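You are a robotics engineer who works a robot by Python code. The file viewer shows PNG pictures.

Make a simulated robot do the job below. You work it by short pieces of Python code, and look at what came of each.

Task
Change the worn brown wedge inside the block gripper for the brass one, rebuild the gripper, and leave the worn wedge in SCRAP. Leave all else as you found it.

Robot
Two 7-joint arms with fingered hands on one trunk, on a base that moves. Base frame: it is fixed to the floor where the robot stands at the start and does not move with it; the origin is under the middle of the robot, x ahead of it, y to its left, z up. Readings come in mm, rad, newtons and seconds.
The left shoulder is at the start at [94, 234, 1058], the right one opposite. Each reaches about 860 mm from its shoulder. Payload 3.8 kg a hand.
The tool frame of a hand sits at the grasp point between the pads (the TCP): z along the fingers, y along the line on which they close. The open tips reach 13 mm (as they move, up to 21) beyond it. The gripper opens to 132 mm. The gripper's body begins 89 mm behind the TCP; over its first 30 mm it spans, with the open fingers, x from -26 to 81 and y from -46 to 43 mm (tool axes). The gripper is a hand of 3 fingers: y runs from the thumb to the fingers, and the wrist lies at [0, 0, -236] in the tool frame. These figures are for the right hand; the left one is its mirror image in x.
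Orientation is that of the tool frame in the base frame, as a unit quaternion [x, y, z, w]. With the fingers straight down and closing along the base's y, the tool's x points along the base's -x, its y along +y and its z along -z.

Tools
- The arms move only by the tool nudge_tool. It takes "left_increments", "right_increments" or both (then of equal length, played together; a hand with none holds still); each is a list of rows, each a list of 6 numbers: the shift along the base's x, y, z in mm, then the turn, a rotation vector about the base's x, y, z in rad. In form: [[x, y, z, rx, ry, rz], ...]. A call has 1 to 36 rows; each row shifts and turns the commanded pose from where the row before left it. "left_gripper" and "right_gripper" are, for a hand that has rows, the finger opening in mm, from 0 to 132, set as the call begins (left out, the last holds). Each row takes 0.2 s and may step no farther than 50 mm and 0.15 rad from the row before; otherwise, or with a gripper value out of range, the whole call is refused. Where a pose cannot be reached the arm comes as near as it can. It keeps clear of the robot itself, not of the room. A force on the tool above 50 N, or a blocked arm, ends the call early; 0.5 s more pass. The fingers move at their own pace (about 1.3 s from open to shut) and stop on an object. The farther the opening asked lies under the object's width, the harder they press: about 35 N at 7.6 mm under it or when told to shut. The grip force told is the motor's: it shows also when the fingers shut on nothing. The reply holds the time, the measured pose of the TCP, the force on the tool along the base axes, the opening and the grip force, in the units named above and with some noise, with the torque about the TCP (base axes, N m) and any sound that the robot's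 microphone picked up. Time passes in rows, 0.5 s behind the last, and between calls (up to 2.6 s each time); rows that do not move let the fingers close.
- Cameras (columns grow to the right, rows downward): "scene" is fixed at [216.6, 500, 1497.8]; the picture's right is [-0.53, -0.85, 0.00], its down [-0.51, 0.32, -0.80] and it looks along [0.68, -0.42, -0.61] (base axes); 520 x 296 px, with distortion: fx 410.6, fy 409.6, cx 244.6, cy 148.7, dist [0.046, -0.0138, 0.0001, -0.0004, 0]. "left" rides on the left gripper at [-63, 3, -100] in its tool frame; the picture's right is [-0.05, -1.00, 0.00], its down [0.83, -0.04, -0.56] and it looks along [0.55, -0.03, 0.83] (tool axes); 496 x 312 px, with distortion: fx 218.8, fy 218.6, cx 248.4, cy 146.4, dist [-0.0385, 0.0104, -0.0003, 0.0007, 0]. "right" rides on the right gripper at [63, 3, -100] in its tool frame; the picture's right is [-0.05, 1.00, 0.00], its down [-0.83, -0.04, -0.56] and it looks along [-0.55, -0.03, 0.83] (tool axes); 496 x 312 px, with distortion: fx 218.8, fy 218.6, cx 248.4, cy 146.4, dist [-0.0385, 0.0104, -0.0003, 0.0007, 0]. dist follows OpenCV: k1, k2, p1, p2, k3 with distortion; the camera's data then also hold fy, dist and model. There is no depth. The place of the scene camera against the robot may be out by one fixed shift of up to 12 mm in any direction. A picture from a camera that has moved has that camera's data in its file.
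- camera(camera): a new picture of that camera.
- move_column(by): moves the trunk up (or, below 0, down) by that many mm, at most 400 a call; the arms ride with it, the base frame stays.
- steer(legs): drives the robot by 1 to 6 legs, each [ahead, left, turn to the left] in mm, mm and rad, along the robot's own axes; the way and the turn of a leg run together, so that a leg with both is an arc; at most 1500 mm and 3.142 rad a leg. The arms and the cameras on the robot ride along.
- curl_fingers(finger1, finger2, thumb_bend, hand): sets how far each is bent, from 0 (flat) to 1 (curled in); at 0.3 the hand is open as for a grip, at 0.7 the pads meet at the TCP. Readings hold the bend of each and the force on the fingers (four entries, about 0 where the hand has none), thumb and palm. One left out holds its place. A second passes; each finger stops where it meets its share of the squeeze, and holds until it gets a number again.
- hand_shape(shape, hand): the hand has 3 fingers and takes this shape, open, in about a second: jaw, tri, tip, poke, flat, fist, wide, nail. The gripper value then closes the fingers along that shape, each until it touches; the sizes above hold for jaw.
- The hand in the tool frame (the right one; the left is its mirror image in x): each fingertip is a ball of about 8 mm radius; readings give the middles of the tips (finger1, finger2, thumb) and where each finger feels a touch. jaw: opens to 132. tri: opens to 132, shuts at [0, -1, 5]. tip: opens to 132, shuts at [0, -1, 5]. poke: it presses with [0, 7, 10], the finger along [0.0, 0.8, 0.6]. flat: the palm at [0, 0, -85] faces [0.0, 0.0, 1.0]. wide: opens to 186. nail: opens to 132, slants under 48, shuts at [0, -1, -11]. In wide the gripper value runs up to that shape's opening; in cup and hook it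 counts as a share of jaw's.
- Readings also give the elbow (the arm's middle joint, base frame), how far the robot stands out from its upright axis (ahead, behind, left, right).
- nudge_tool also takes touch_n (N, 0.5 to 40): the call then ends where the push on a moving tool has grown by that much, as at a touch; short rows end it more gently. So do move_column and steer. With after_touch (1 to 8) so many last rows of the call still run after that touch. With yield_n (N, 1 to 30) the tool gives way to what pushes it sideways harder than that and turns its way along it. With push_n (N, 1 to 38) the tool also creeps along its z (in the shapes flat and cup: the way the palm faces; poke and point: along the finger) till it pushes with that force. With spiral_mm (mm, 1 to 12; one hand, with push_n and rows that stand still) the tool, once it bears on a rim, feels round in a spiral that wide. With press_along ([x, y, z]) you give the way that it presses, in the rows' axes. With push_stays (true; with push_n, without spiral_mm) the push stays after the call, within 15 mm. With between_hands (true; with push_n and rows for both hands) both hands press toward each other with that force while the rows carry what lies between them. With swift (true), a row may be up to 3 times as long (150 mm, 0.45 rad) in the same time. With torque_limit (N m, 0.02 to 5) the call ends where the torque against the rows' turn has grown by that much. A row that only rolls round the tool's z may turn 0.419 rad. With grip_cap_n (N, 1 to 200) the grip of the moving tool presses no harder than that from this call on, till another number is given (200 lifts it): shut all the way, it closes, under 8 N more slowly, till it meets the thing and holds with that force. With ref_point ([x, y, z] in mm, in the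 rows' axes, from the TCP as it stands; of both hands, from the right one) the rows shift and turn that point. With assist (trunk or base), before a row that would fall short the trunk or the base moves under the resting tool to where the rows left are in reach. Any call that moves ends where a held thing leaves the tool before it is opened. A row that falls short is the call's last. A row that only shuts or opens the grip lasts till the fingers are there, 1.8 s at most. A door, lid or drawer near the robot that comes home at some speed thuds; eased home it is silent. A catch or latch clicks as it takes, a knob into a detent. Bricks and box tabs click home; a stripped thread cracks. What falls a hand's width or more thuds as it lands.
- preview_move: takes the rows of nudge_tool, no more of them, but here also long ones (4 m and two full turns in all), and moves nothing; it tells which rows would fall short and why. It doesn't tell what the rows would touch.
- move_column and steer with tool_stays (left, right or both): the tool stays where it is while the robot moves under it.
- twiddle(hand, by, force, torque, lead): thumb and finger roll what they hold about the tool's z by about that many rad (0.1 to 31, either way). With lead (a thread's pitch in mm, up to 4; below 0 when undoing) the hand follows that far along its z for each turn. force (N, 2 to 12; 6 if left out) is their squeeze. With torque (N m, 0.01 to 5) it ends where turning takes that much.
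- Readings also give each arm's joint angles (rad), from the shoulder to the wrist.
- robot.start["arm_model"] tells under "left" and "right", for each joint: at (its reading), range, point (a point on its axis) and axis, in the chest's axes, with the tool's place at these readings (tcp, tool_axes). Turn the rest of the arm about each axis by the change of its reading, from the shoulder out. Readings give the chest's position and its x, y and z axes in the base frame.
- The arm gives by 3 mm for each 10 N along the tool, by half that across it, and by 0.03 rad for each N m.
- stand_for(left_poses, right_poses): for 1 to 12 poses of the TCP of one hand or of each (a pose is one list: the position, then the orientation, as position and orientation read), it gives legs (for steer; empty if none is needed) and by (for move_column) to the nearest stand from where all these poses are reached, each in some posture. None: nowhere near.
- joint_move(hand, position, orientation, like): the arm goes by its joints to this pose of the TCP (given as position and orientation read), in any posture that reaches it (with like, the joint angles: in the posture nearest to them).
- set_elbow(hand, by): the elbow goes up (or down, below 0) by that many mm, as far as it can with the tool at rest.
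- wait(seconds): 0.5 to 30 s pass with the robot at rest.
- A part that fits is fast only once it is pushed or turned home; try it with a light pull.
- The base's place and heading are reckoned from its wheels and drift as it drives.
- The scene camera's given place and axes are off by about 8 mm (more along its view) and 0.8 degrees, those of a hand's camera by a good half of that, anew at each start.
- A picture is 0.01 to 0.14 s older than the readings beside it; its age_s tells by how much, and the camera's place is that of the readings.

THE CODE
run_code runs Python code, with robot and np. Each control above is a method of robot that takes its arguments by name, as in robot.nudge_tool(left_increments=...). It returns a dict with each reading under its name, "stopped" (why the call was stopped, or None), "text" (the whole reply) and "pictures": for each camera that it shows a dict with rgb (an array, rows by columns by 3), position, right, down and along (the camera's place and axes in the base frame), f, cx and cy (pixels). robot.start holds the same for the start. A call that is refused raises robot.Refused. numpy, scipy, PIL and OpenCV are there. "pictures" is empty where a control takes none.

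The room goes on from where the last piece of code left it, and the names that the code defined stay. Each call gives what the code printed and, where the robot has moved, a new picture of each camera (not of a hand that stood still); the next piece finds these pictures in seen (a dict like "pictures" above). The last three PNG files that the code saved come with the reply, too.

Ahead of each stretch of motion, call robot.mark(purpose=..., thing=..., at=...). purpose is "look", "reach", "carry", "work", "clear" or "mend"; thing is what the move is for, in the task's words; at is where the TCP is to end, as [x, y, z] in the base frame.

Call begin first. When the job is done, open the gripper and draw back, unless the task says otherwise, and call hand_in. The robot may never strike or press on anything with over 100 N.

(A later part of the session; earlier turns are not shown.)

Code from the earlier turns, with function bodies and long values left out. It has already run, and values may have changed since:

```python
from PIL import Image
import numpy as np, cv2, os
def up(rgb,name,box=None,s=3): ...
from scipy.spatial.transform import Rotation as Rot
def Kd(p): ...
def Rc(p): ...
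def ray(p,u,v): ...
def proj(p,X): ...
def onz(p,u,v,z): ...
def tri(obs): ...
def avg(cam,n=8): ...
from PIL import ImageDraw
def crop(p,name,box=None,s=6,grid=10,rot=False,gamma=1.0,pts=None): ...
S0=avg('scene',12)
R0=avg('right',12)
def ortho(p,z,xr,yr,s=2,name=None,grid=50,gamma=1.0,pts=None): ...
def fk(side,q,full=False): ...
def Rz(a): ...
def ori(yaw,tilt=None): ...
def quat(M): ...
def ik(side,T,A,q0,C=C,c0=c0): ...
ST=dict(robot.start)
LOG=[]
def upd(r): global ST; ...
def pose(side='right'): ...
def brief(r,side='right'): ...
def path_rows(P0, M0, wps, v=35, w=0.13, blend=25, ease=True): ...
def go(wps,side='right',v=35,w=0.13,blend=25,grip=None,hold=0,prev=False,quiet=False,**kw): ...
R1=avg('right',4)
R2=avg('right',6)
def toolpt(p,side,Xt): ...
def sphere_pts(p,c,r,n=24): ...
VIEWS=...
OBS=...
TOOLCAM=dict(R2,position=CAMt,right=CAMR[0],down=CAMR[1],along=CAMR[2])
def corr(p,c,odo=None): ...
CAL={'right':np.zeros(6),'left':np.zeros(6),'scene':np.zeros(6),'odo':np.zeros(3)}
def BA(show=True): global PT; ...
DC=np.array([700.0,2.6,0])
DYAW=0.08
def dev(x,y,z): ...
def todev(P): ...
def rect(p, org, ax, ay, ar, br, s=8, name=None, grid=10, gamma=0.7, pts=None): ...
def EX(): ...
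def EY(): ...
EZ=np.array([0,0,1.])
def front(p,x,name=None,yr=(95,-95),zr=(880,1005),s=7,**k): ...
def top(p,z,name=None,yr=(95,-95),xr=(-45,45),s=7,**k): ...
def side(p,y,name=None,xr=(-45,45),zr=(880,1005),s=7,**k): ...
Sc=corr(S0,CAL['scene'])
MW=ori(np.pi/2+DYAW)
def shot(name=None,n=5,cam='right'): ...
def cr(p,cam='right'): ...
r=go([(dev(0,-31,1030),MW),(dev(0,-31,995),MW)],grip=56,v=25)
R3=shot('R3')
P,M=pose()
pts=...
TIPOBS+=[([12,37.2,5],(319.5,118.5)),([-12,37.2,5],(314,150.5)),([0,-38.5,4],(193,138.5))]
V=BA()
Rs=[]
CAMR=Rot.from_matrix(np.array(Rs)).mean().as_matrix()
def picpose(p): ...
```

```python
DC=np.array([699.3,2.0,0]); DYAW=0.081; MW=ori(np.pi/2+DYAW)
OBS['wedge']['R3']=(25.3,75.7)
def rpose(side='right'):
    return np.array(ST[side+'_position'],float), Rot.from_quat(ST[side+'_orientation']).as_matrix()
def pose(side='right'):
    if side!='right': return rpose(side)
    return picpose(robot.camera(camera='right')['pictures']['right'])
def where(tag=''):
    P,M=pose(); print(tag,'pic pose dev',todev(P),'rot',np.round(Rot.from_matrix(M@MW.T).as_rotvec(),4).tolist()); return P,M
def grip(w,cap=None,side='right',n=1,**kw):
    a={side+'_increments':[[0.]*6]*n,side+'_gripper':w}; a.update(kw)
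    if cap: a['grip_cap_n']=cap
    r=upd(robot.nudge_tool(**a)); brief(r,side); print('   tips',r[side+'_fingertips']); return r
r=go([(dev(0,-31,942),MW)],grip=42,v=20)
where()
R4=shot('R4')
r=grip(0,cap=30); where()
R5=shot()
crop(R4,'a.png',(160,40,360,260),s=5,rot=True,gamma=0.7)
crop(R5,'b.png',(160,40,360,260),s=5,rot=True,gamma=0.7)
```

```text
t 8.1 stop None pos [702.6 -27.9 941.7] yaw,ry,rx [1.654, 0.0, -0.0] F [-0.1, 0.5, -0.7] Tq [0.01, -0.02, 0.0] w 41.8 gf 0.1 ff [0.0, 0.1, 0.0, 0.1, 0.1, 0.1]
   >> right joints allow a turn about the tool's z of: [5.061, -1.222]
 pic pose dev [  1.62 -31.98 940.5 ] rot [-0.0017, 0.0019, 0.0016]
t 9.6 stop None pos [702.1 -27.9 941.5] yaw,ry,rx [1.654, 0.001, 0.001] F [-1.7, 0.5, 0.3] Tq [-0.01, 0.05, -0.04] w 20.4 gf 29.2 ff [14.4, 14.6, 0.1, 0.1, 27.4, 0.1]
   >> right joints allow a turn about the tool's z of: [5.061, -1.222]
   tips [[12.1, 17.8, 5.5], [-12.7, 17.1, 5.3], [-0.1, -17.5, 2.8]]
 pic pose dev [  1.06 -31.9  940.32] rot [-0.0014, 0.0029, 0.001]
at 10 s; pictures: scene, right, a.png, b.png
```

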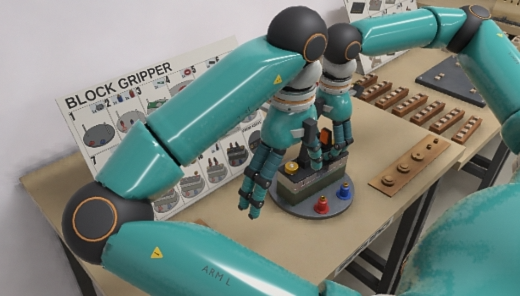

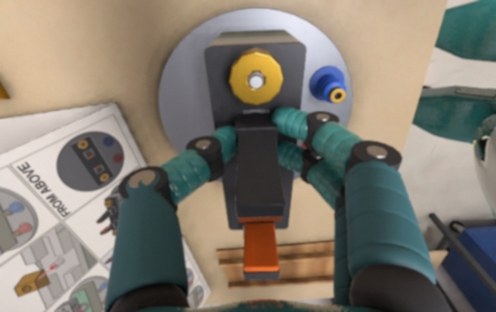

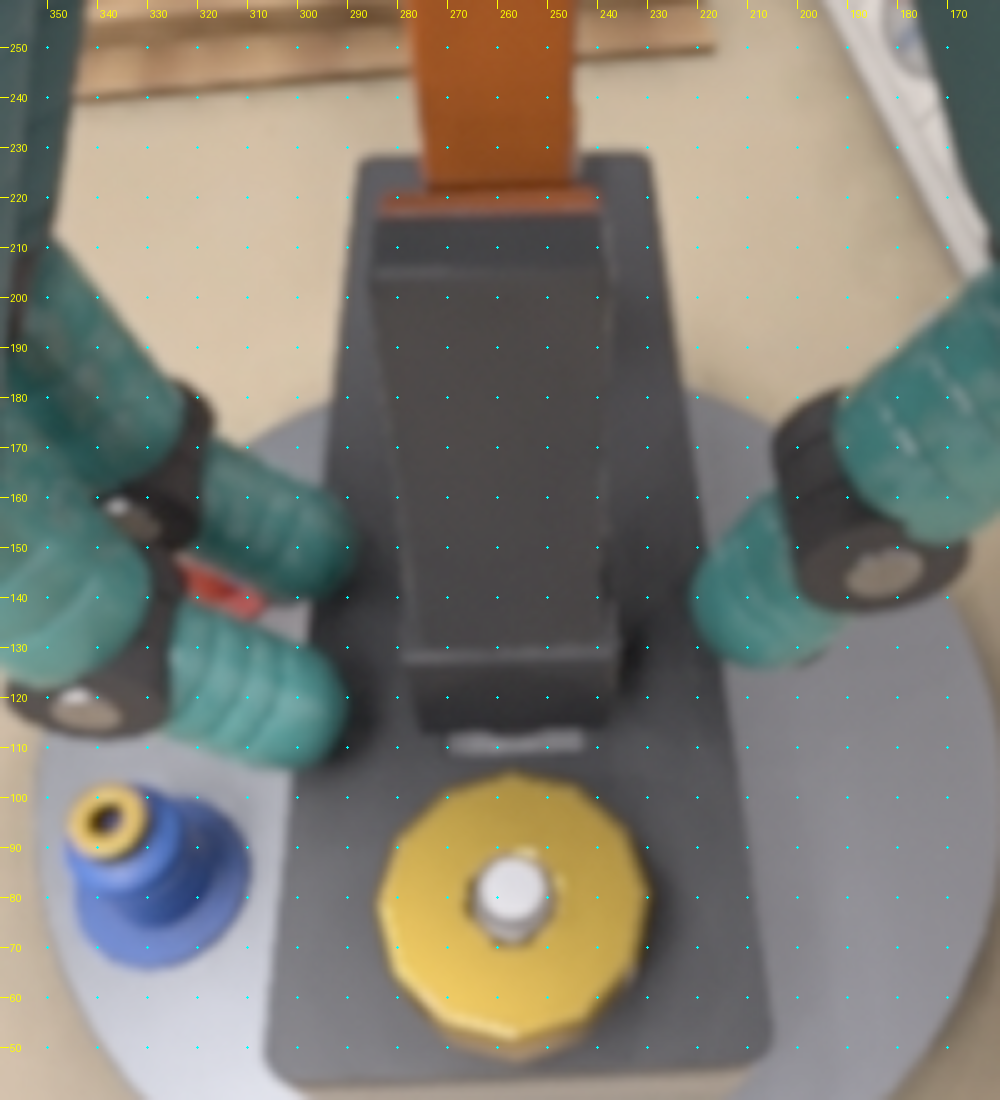

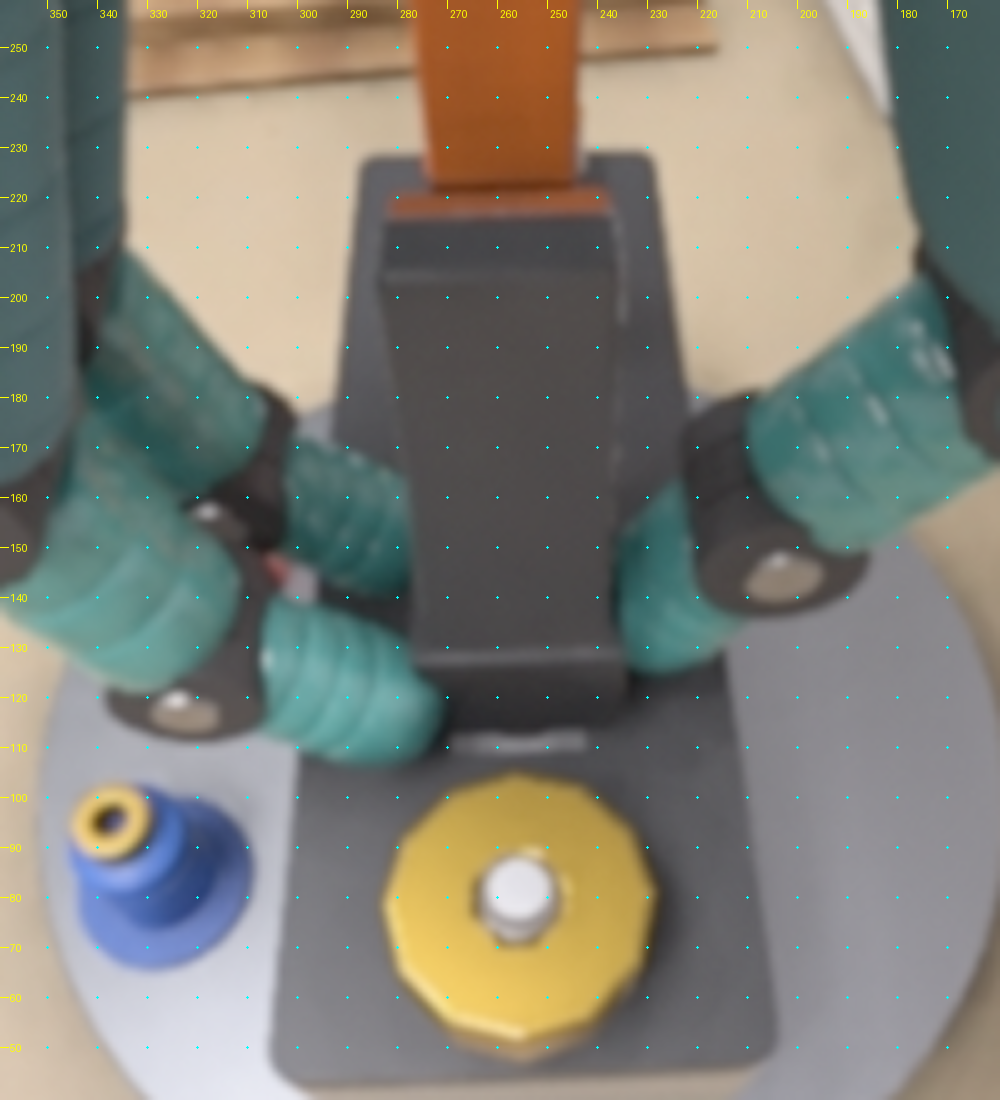

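```python
REF={'clawR':(R5,dict(ST))}
robot.mark(purpose='work',thing='right finger of the block gripper',at=list(dev(0,-31,972)))
r=upd(robot.nudge_tool(right_increments=[[0,0,3,0,0,0]]*10,touch_n=24)); brief(r); where()
p=shot(); crop(p,'a.png',(160,10,360,260),s=5,rot=True,gamma=0.7)
```

```text
t 12.0 stop None pos [699.6 -27.1 972.8] yaw,ry,rx [1.654, 0.0, 0.003] F [0.2, -1.1, -0.6] Tq [0.0, 0.01, -0.05] w 20.5 gf 30.0 ff [14.3, 14.6, 0.0, 0.0, 29.1, 0.0]
   >> right joints allow a turn about the tool's z of: [5.061, -1.222]
   >> heard: pop
 pic pose dev [  0.06 -30.18 973.6 ] rot [-0.0, -0.0003, 0.002]
at 12 s; pictures: scene, right, a.png
```

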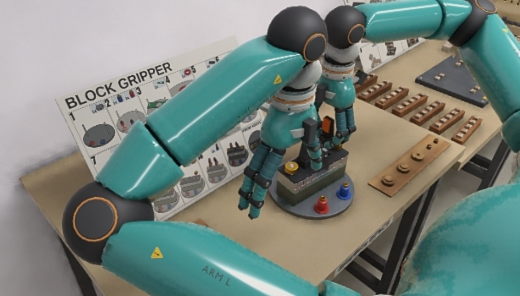

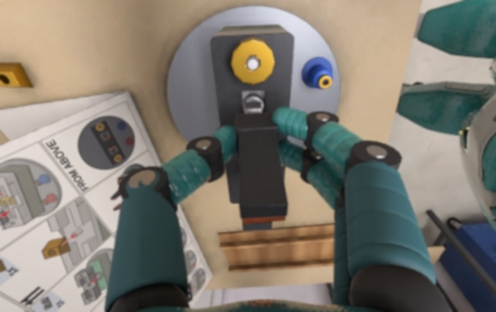

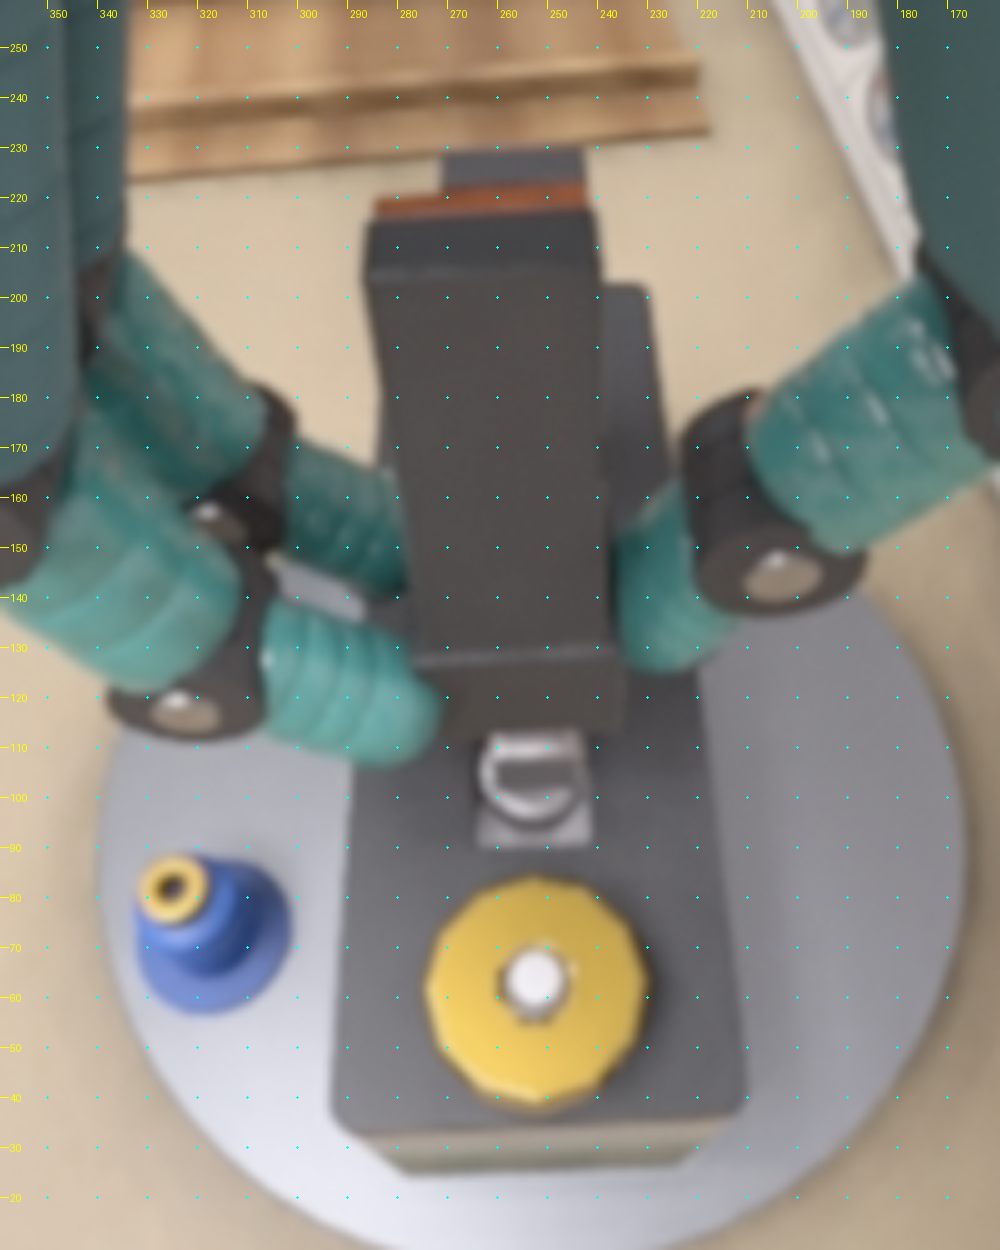

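```python
R6=shot('R6')
def pose(side='right'):
    P1,M1=rpose(side)
    if side!='right': return P1,M1
    P2,M2=picpose(robot.camera(camera='right')['pictures']['right'])
    return (P1+P2)/2, Rot.from_matrix(np.array([M1,M2])).mean().as_matrix()
def where(tag=''):
    P,M=pose(); print(tag,'dev',todev(P),'rot',np.round(Rot.from_matrix(M@MW.T).as_rotvec(),4).tolist(),'(reading',todev(rpose()[0]),')'); return P,M
def down(d,step=2,n=3,side='right',**kw):
    k=int(np.ceil(abs(d)/step))
    r=upd(robot.nudge_tool(**{side+'_increments':[[0,0,-d/k,0,0,0]]*k},touch_n=n,**kw)); brief(r,side); return r
robot.mark(purpose='carry',thing='right finger of the block gripper',at=list(dev(40,-255,856)))
r=go([(dev(0,-45,985),MW),(dev(25,-170,975),MW),(dev(40,-255,910),MW),(dev(40,-255,866),MW)],v=35,blend=40)
where()
r=down(18,step=2,n=2.5); where()
p=shot(); crop(p,'a.png',(100,10,496,280),s=3.5,rot=True,gamma=0.7)
```

```text
t 14.6 stop None pos [ 759.9 -251.6  862. ] yaw,ry,rx [1.649, 0.004, 0.001] F [-0.5, -0.1, -0.4] Tq [0.03, -0.02, 0.02] w 20.5 gf 30.0 ff [14.2, 14.6, 0.1, 0.0, 29.0, 0.0]
   >> right joints allow a turn about the tool's z of: [5.236, -0.524]
 dev [  40.47 -258.15  863.5 ] rot [0.0006, 0.0034, -0.0032] (reading [  39.88 -257.67  862.  ] )
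t 16.4 stop stopped in row 6 (right hand): the force on the tool changed by as much as was asked; the commanded pose now lies on the row's line, as far along as the tool got pos [ 759.8 -250.2  856.3] yaw,ry,rx [1.649, 0.004, 0.001] F [0.7, 0.2, 0.1] Tq [0.03, -0.01, 0.0] w 20.5 gf 29.9 ff [14.4, 14.6, 0.1, 0.0, 29.2, 0.0]
   >> right joints allow a turn about the tool's z of: [5.236, -0.524]
   >> stopped in row 6 (right hand): the force on the tool changed by as much as was asked; the commanded pose now lies on the row's line, as far along as the tool got
 dev [  40.67 -256.8   855.85] rot [-0.0003, 0.0047, -0.0042] (reading [  39.9  -256.27  856.3 ] )
at 16 s; pictures: scene, right, a.png
```

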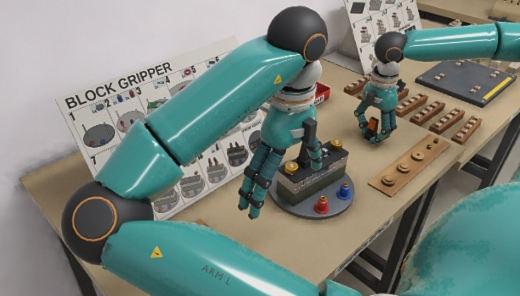

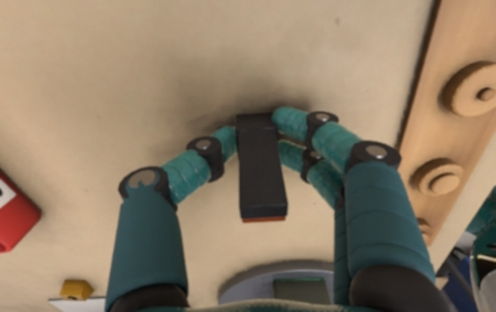

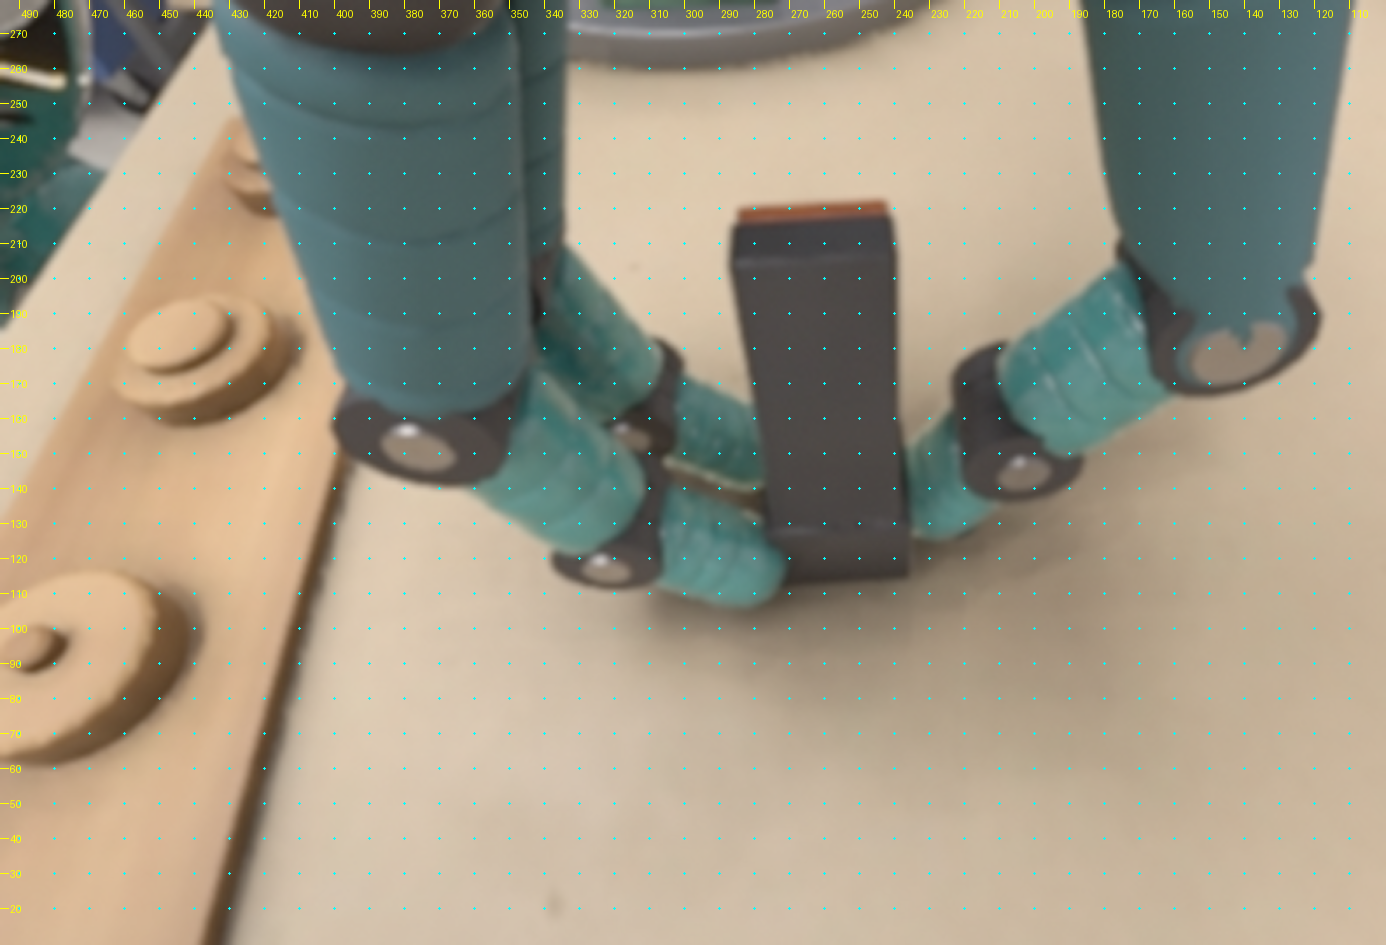

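```python
PARK={'clawR':pose()}; REF['clawR_park']=p
robot.mark(purpose='clear',thing='right finger of the block gripper',at=list(dev(40,-250,915)))
r=grip(44)
REF['clawR_open']=shot()
robot.mark(purpose='reach',thing='left finger of the block gripper',at=list(dev(0,31,941)))
r=go([(dev(40,-250,915),MW),(dev(20,-150,985),MW),(dev(0,10,1010),MW),(dev(0,31,985),MW),(dev(0,31,965),MW)],v=38,blend=40,hold=1)
where()
R7=shot('R7'); crop(R7,'a.png',(160,0,360,260),s=5,rot=True,gamma=0.7)
crop(REF['clawR_open'],'b.png',(160,60,360,260),s=4,rot=True,gamma=0.7)
top(cr(R7),945,'c.png',yr=(75,-75),gamma=0.55,s=8)
```

```text
t 17.8 stop None pos [ 759.9 -250.2  856.2] yaw,ry,rx [1.649, 0.004, 0.001] F [0.3, -0.6, -1.1] Tq [0.03, -0.02, -0.02] w 43.2 gf 0.1 ff [0.0, 0.0, 0.1, 0.1, 0.1, 0.0]
   >> right joints allow a turn about the tool's z of: [5.236, -0.524]
   tips [[12.5, 29.8, 4.8], [-11.9, 29.8, 5.8], [0.0, -31.3, 4.1]]
t 20.8 stop None pos [695.3  33.9 967. ] yaw,ry,rx [1.654, 0.0, -0.0] F [0.4, -0.2, 1.1] Tq [-0.02, 0.0, 0.01] w 42.6 gf 0.0 ff [0.0, 0.1, 0.0, 0.0, 0.0, 0.0]
   >> right joints allow a turn about the tool's z of: [4.887, -1.396]
 dev [ -0.13  31.75 966.96] rot [0.0002, 0.0004, 0.0006] (reading [ -1.41  32.12 967.  ] )
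at 21 s; pictures: scene, right, a.png, b.png, c.png
```

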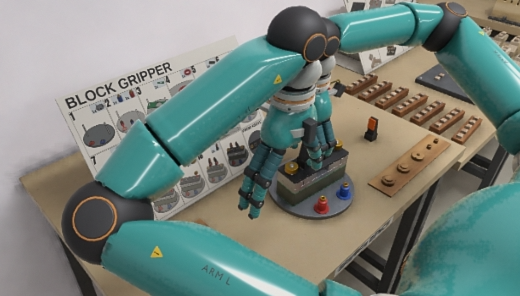

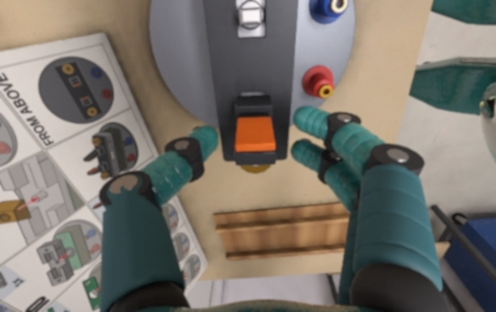

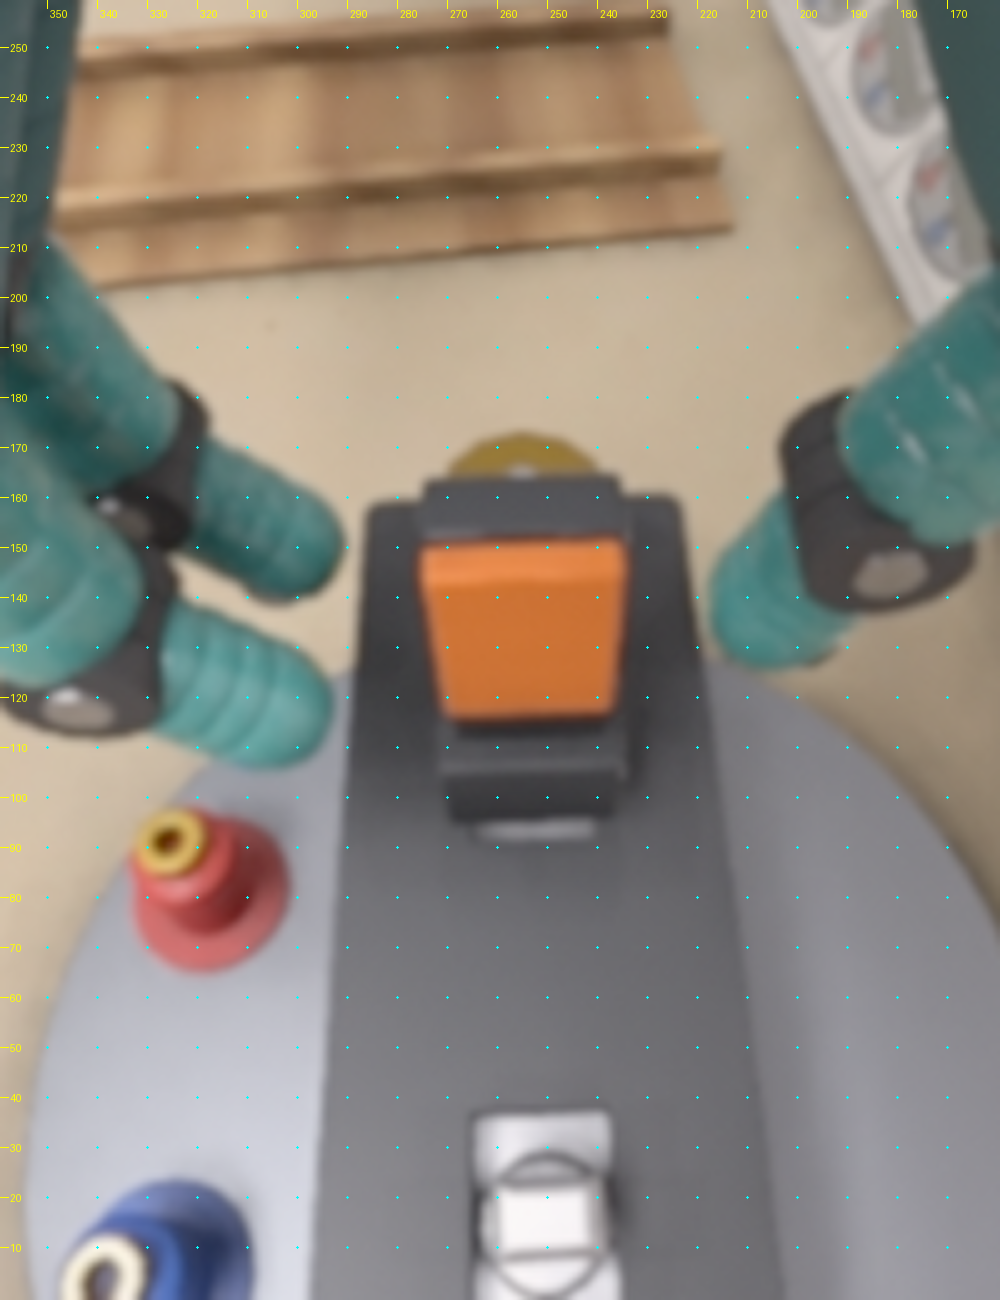

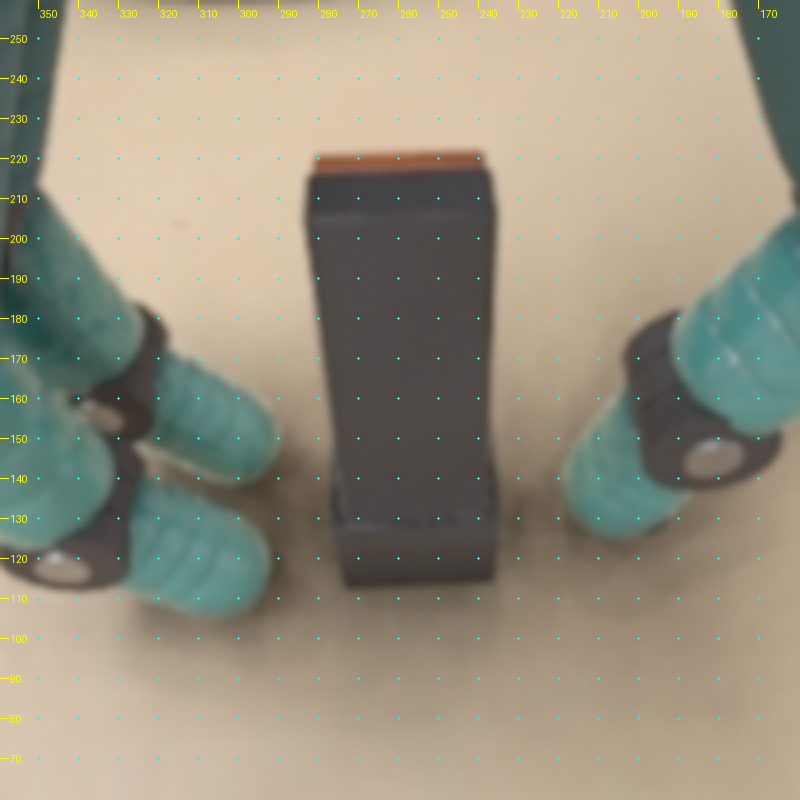

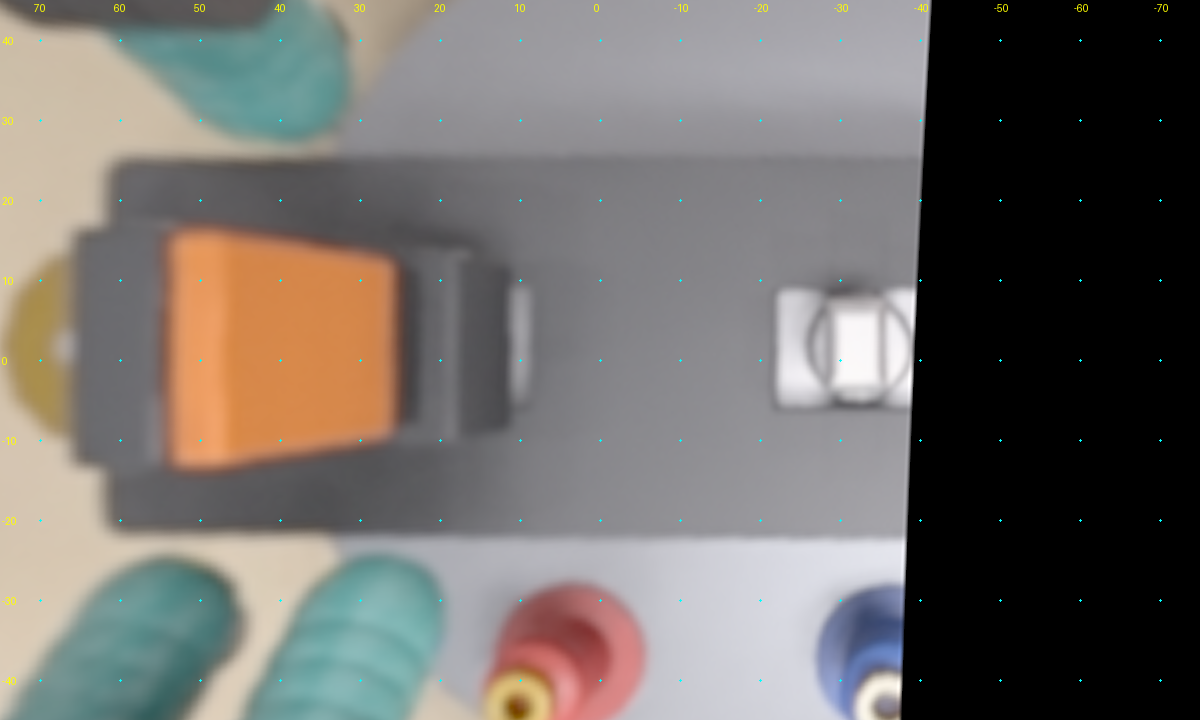

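```python
r=go([(dev(0.4,30.5,941),MW)],v=15); where()
R8=shot('R8')
r=grip(0,cap=25); where()
REF['clawL']=(shot(),dict(ST))
robot.mark(purpose='work',thing='left finger of the block gripper',at=list(dev(0,30.5,972)))
if 17<r['right_gripper_width']<25:
    r=upd(robot.nudge_tool(right_increments=[[0,0,3,0,0,0]]*10,touch_n=24)); brief(r); where()
R9=shot('R9')
crop(REF['clawL'][0],'a.png',(160,10,360,260),s=4,rot=True,gamma=0.7)
crop(R9,'b.png',(160,10,360,260),s=4,rot=True,gamma=0.7)
```

```text
t 21.8 stop None pos [696.2  32.2 938.5] yaw,ry,rx [1.654, 0.0, -0.0] F [-0.2, 0.0, -0.2] Tq [0.01, 0.01, -0.03] w 42.6 gf 0.0 ff [0.1, 0.0, 0.0, 0.0, 0.0, 0.0]
   >> right joints allow a turn about the tool's z of: [5.061, -1.396]
 dev [  0.86  30.41 938.91] rot [0.0001, 0.0003, 0.0015] (reading [ -0.65  30.35 938.5 ] )
t 23.5 stop None pos [696.4  32.3 938.3] yaw,ry,rx [1.654, 0.0, -0.0] F [0.4, 0.8, 0.4] Tq [0.01, 0.02, -0.01] w 18.7 gf 24.9 ff [10.9, 11.0, 0.0, 0.0, 22.8, 0.0]
   >> right joints allow a turn about the tool's z of: [5.061, -1.396]
   tips [[12.0, 17.3, 4.9], [-11.8, 17.3, 4.6], [-0.3, -16.6, 4.2]]
 dev [  1.05  30.47 938.67] rot [0.0003, 0.0002, 0.0011] (reading [ -0.44  30.44 938.3 ] )
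t 25.9 stop None pos [695.9  32.6 970.6] yaw,ry,rx [1.654, -0.001, 0.001] F [0.2, -0.4, 0.3] Tq [0.02, -0.03, 0.01] w 18.5 gf 25.1 ff [12.0, 10.8, 0.1, 0.0, 22.7, 0.0]
   >> right joints allow a turn about the tool's z of: [4.887, -1.396]
   >> heard: pop
 dev [ -0.05  30.73 970.29] rot [0.0013, 0.0002, 0.0013] (reading [ -0.91  30.77 970.6 ] )
at 26 s; pictures: scene, right, a.png, b.png
```

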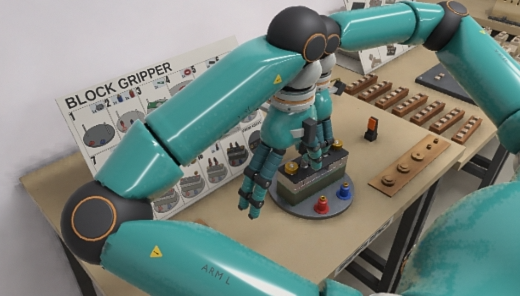

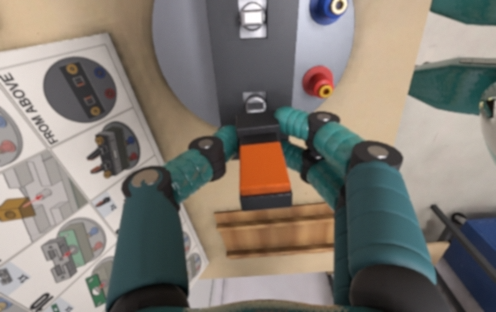

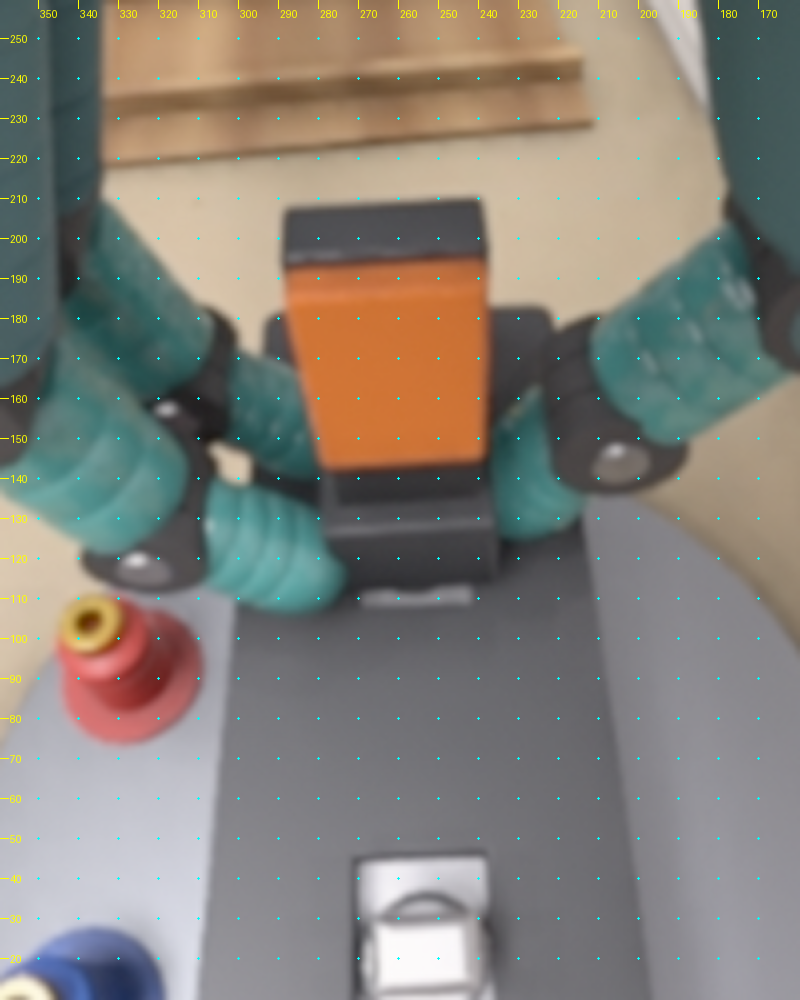

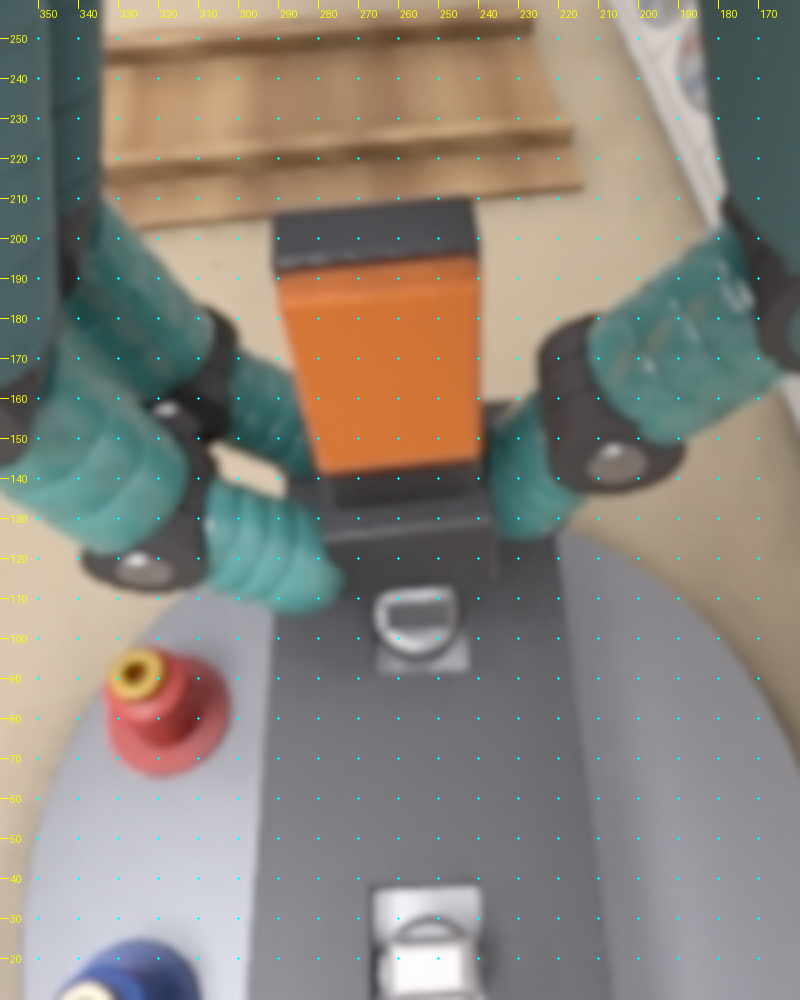

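```python
robot.mark(purpose='carry',thing='left finger of the block gripper',at=list(dev(40,-190,854)))
r=go([(dev(0,20,980),MW),(dev(20,-125,980),MW),(dev(40,-190,920),MW),(dev(40,-190,863),MW)],v=35,blend=35)
where()
r=down(16,step=2,n=2.5); where()
PARK['clawL']=pose(); REF['clawL_park']=shot()
if r['stopped']:
    robot.mark(purpose='clear',thing='left finger of the block gripper',at=list(dev(40,-185,925)))
    r=grip(46)
    REF['clawL_open']=shot()
    crop(REF['clawL_open'],'a.png',(160,10,360,260),s=4,rot=True,gamma=0.7)
```

```text
t 28.5 stop None pos [ 752.6 -184.2  860.1] yaw,ry,rx [1.654, 0.0, -0.0] F [-0.1, 0.5, 0.1] Tq [-0.03, 0.0, 0.02] w 18.6 gf 24.7 ff [12.0, 10.6, 0.0, 0.0, 22.7, 0.1]
   >> right joints allow a turn about the tool's z of: [5.061, -0.873]
 dev [  39.36 -190.08  860.47] rot [0.0011, -0.0, 0.0003] (reading [  38.06 -189.9   860.1 ] )
t 30.2 stop stopped in row 6 (right hand): the force on the tool changed by as much as was asked; the commanded pose now lies on the row's line, as far along as the tool got pos [ 754.6 -184.3  853.5] yaw,ry,rx [1.654, -0.001, -0.001] F [0.7, -0.1, -0.3] Tq [-0.02, -0.03, 0.02] w 17.9 gf 25.1 ff [15.6, 11.3, 0.0, 0.0, 22.2, 0.0]
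   >> right joints allow a turn about the tool's z of: [5.061, -0.873]
   >> stopped in row 6 (right hand): the force on the tool changed by as much as was asked; the commanded pose now lies on the row's line, as far along as the tool got
 dev [  40.79 -190.52  853.96] rot [-0.0013, 0.0003, 0.0015] (reading [  40.04 -190.16  853.5 ] )
t 31.7 stop None pos [ 754.2 -184.4  854. ] yaw,ry,rx [1.654, 0.0, -0.0] F [-0.5, -0.5, 1.1] Tq [0.0, 0.08, 0.02] w 49.2 gf 0.1 ff [0.7, 0.0, 0.1, 0.1, 0.1, 0.1]
   >> right joints allow a turn about the tool's z of: [5.061, -0.873]
   tips [[11.9, 36.5, 4.9], [-12.1, 30.4, 4.7], [-0.5, -32.1, 4.3]]
at 32 s; pictures: scene, right, a.png
```

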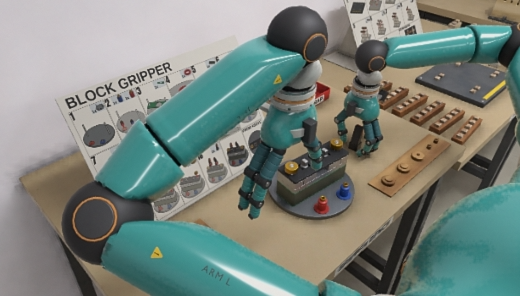

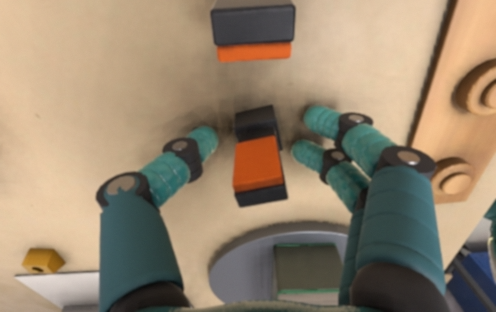

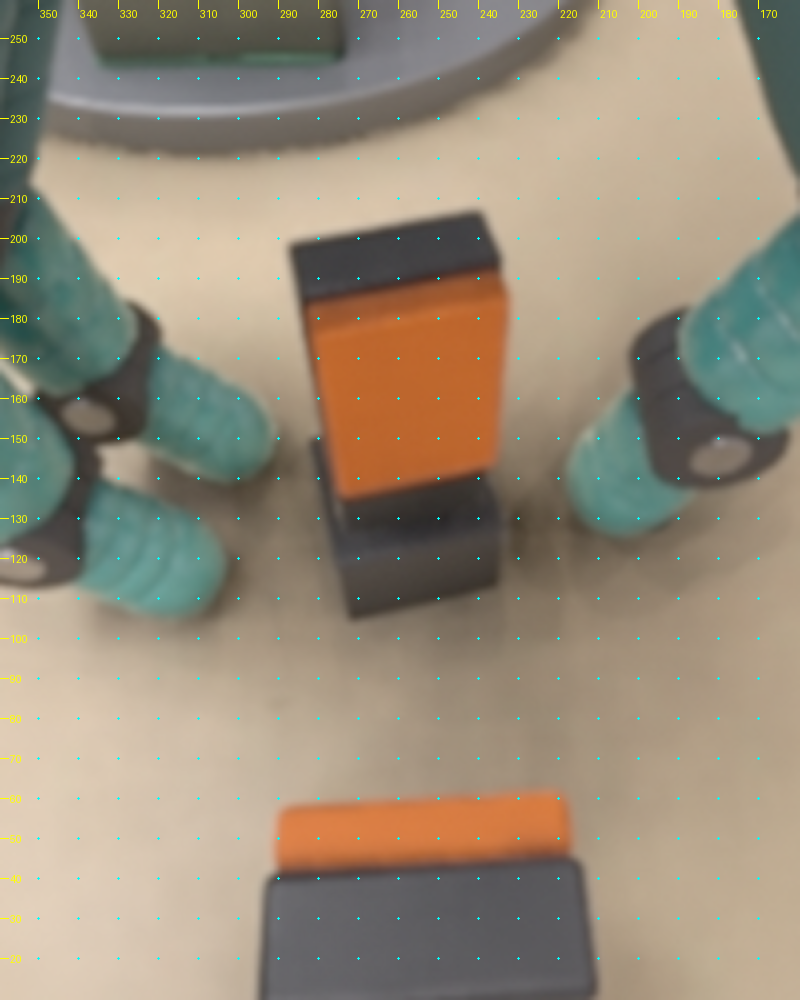

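```python
robot.mark(purpose='reach',thing='right thumb nut',at=list(dev(0,-66.5,940)))
r=go([(dev(40,-190,915),MW),(dev(25,-150,965),MW),(dev(0,-66.5,980),MW)],v=35,blend=35)
r=upd(robot.hand_shape(shape='tip',hand='right')); brief(r); print(r['right_fingertips'],r['right_bend'])
where()
R10=shot('R10'); crop(R10,'a.png',(160,0,360,240),s=5,rot=True,gamma=0.7)
top(cr(R10),923,'b.png',gamma=0.6)
```

```text
t 33.8 stop None pos [703.3 -64.  979. ] yaw,ry,rx [1.651, -0.007, -0.001] F [-0.8, 0.4, 0.2] Tq [-0.04, 0.04, 0.01] w 47.2 gf 0.0 ff [0.1, 0.0, 0.1, 0.0, 0.1, 0.0]
   >> right joints allow a turn about the tool's z of: [5.061, -1.222]
t 34.7 stop None pos [703.5 -64.2 978.8] yaw,ry,rx [1.651, -0.007, -0.001] F [0.4, -0.5, -0.4] Tq [0.02, 0.02, 0.01] w 122.6 gf 0.0 ff [0.1, 0.2, 0.0, 0.0, 0.1, 0.0]
[[12.5, 72.7, 5.0], [-12.3, 72.9, 5.8], [-0.1, -71.4, 4.9]] [0.31, 0.31, 0.33]
 dev [ -0.44 -66.52 979.04] rot [-0.0007, -0.0045, -0.0009] (reading [ -1.17 -66.32 978.8 ] )
at 35 s; pictures: scene, right, a.png, b.png
```

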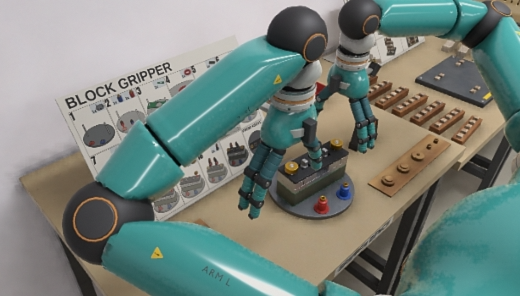

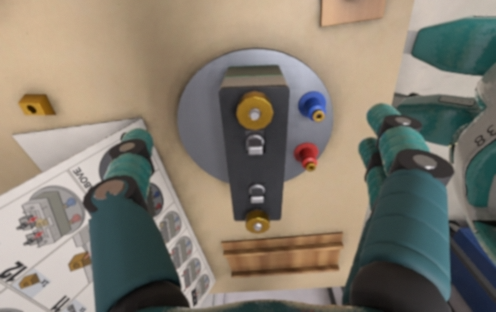

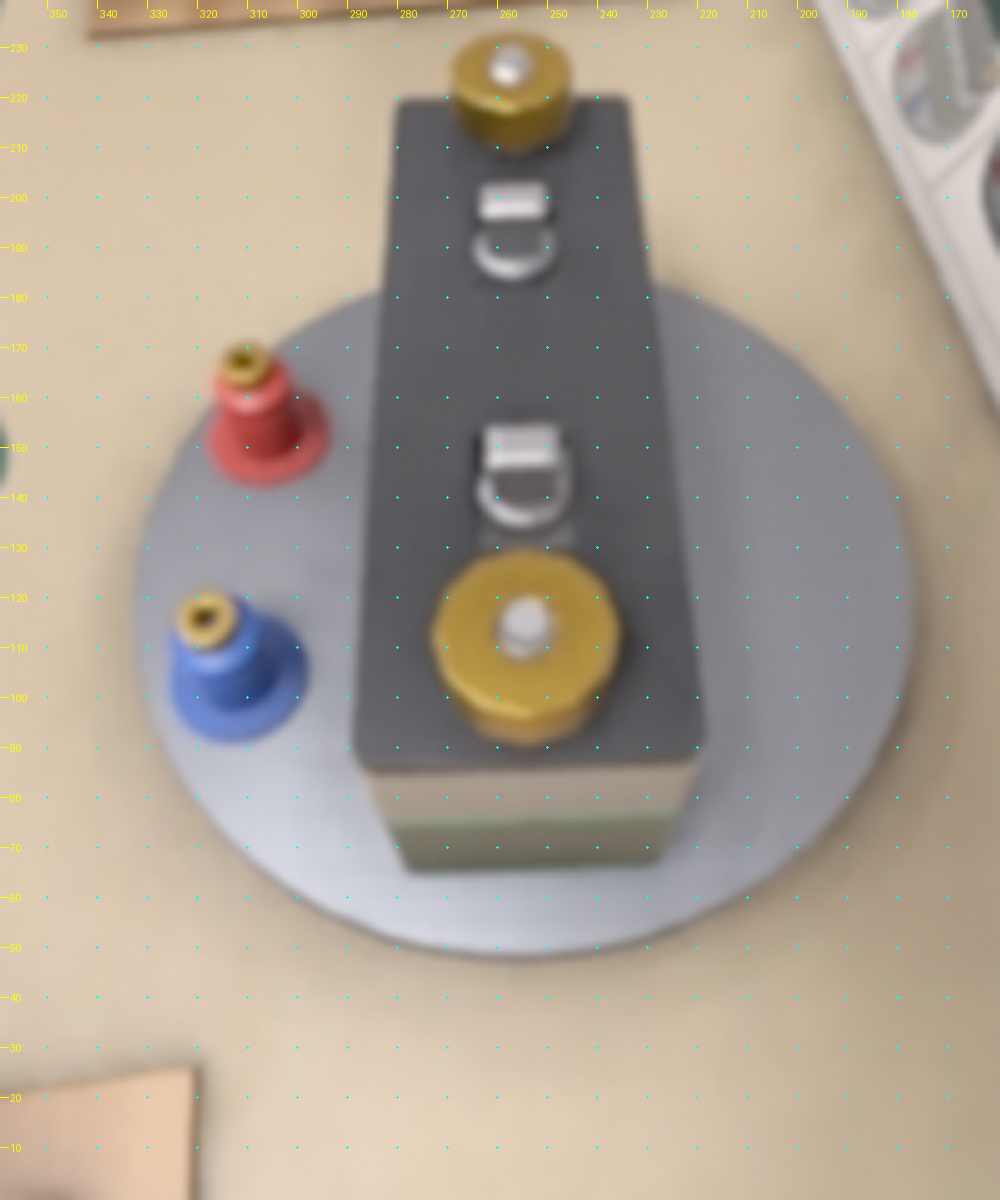

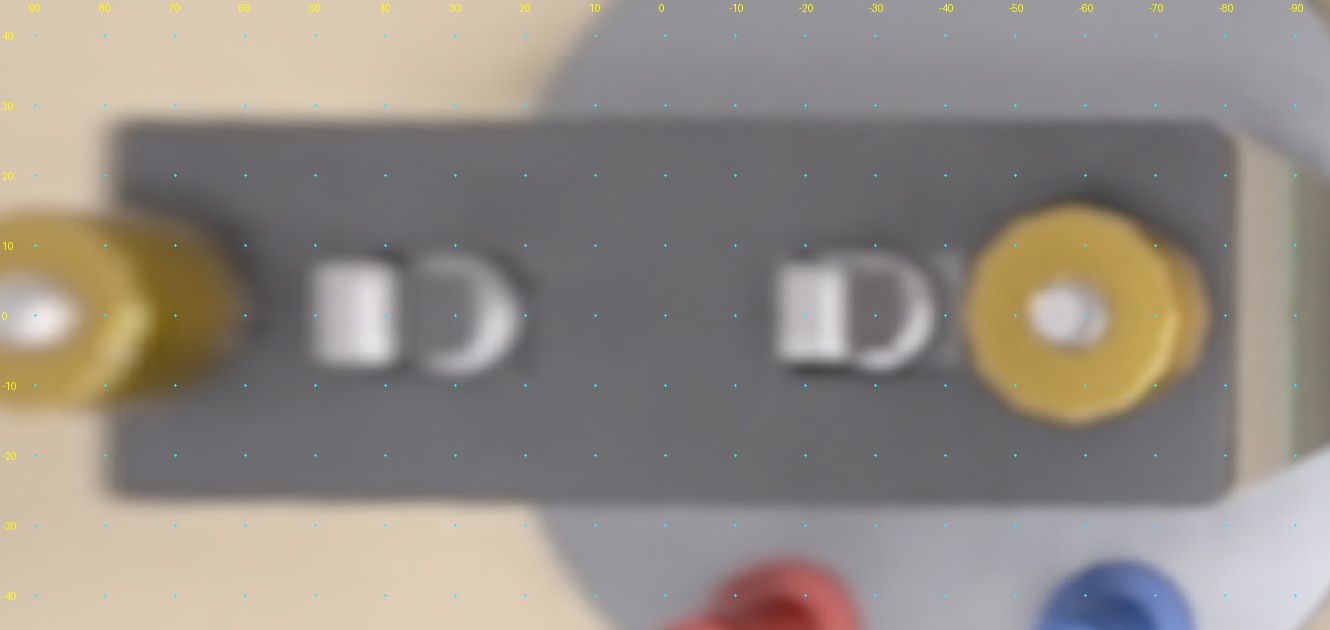

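```python
r=go([(dev(0.3,-66.3,955),MW),(dev(0.3,-66.3,941),MW)],v=8,grip=40,hold=1); where(); print(r['right_fingertips'])
R11=shot('R11'); crop(R11,'a.png',(180,70,340,200),s=6,rot=True,gamma=0.7)
```

```text
t 36.9 stop None pos [703.4 -63.6 943.6] yaw,ry,rx [1.651, -0.007, -0.001] F [0.0, -1.1, 0.1] Tq [0.01, -0.01, 0.0] w 37.6 gf 0.1 ff [0.1, 0.0, 0.0, 0.0, 0.0, 0.1]
   >> right joints allow a turn about the tool's z of: [4.887, -1.222]
 dev [ -0.52 -66.35 942.94] rot [0.0, -0.0049, -0.0014] (reading [ -1.22 -65.72 943.6 ] )
[[11.6, 23.0, 3.0], [-12.1, 23.3, 4.4], [-0.5, -26.1, 2.5]]
at 37 s; pictures: scene, right, a.png
```

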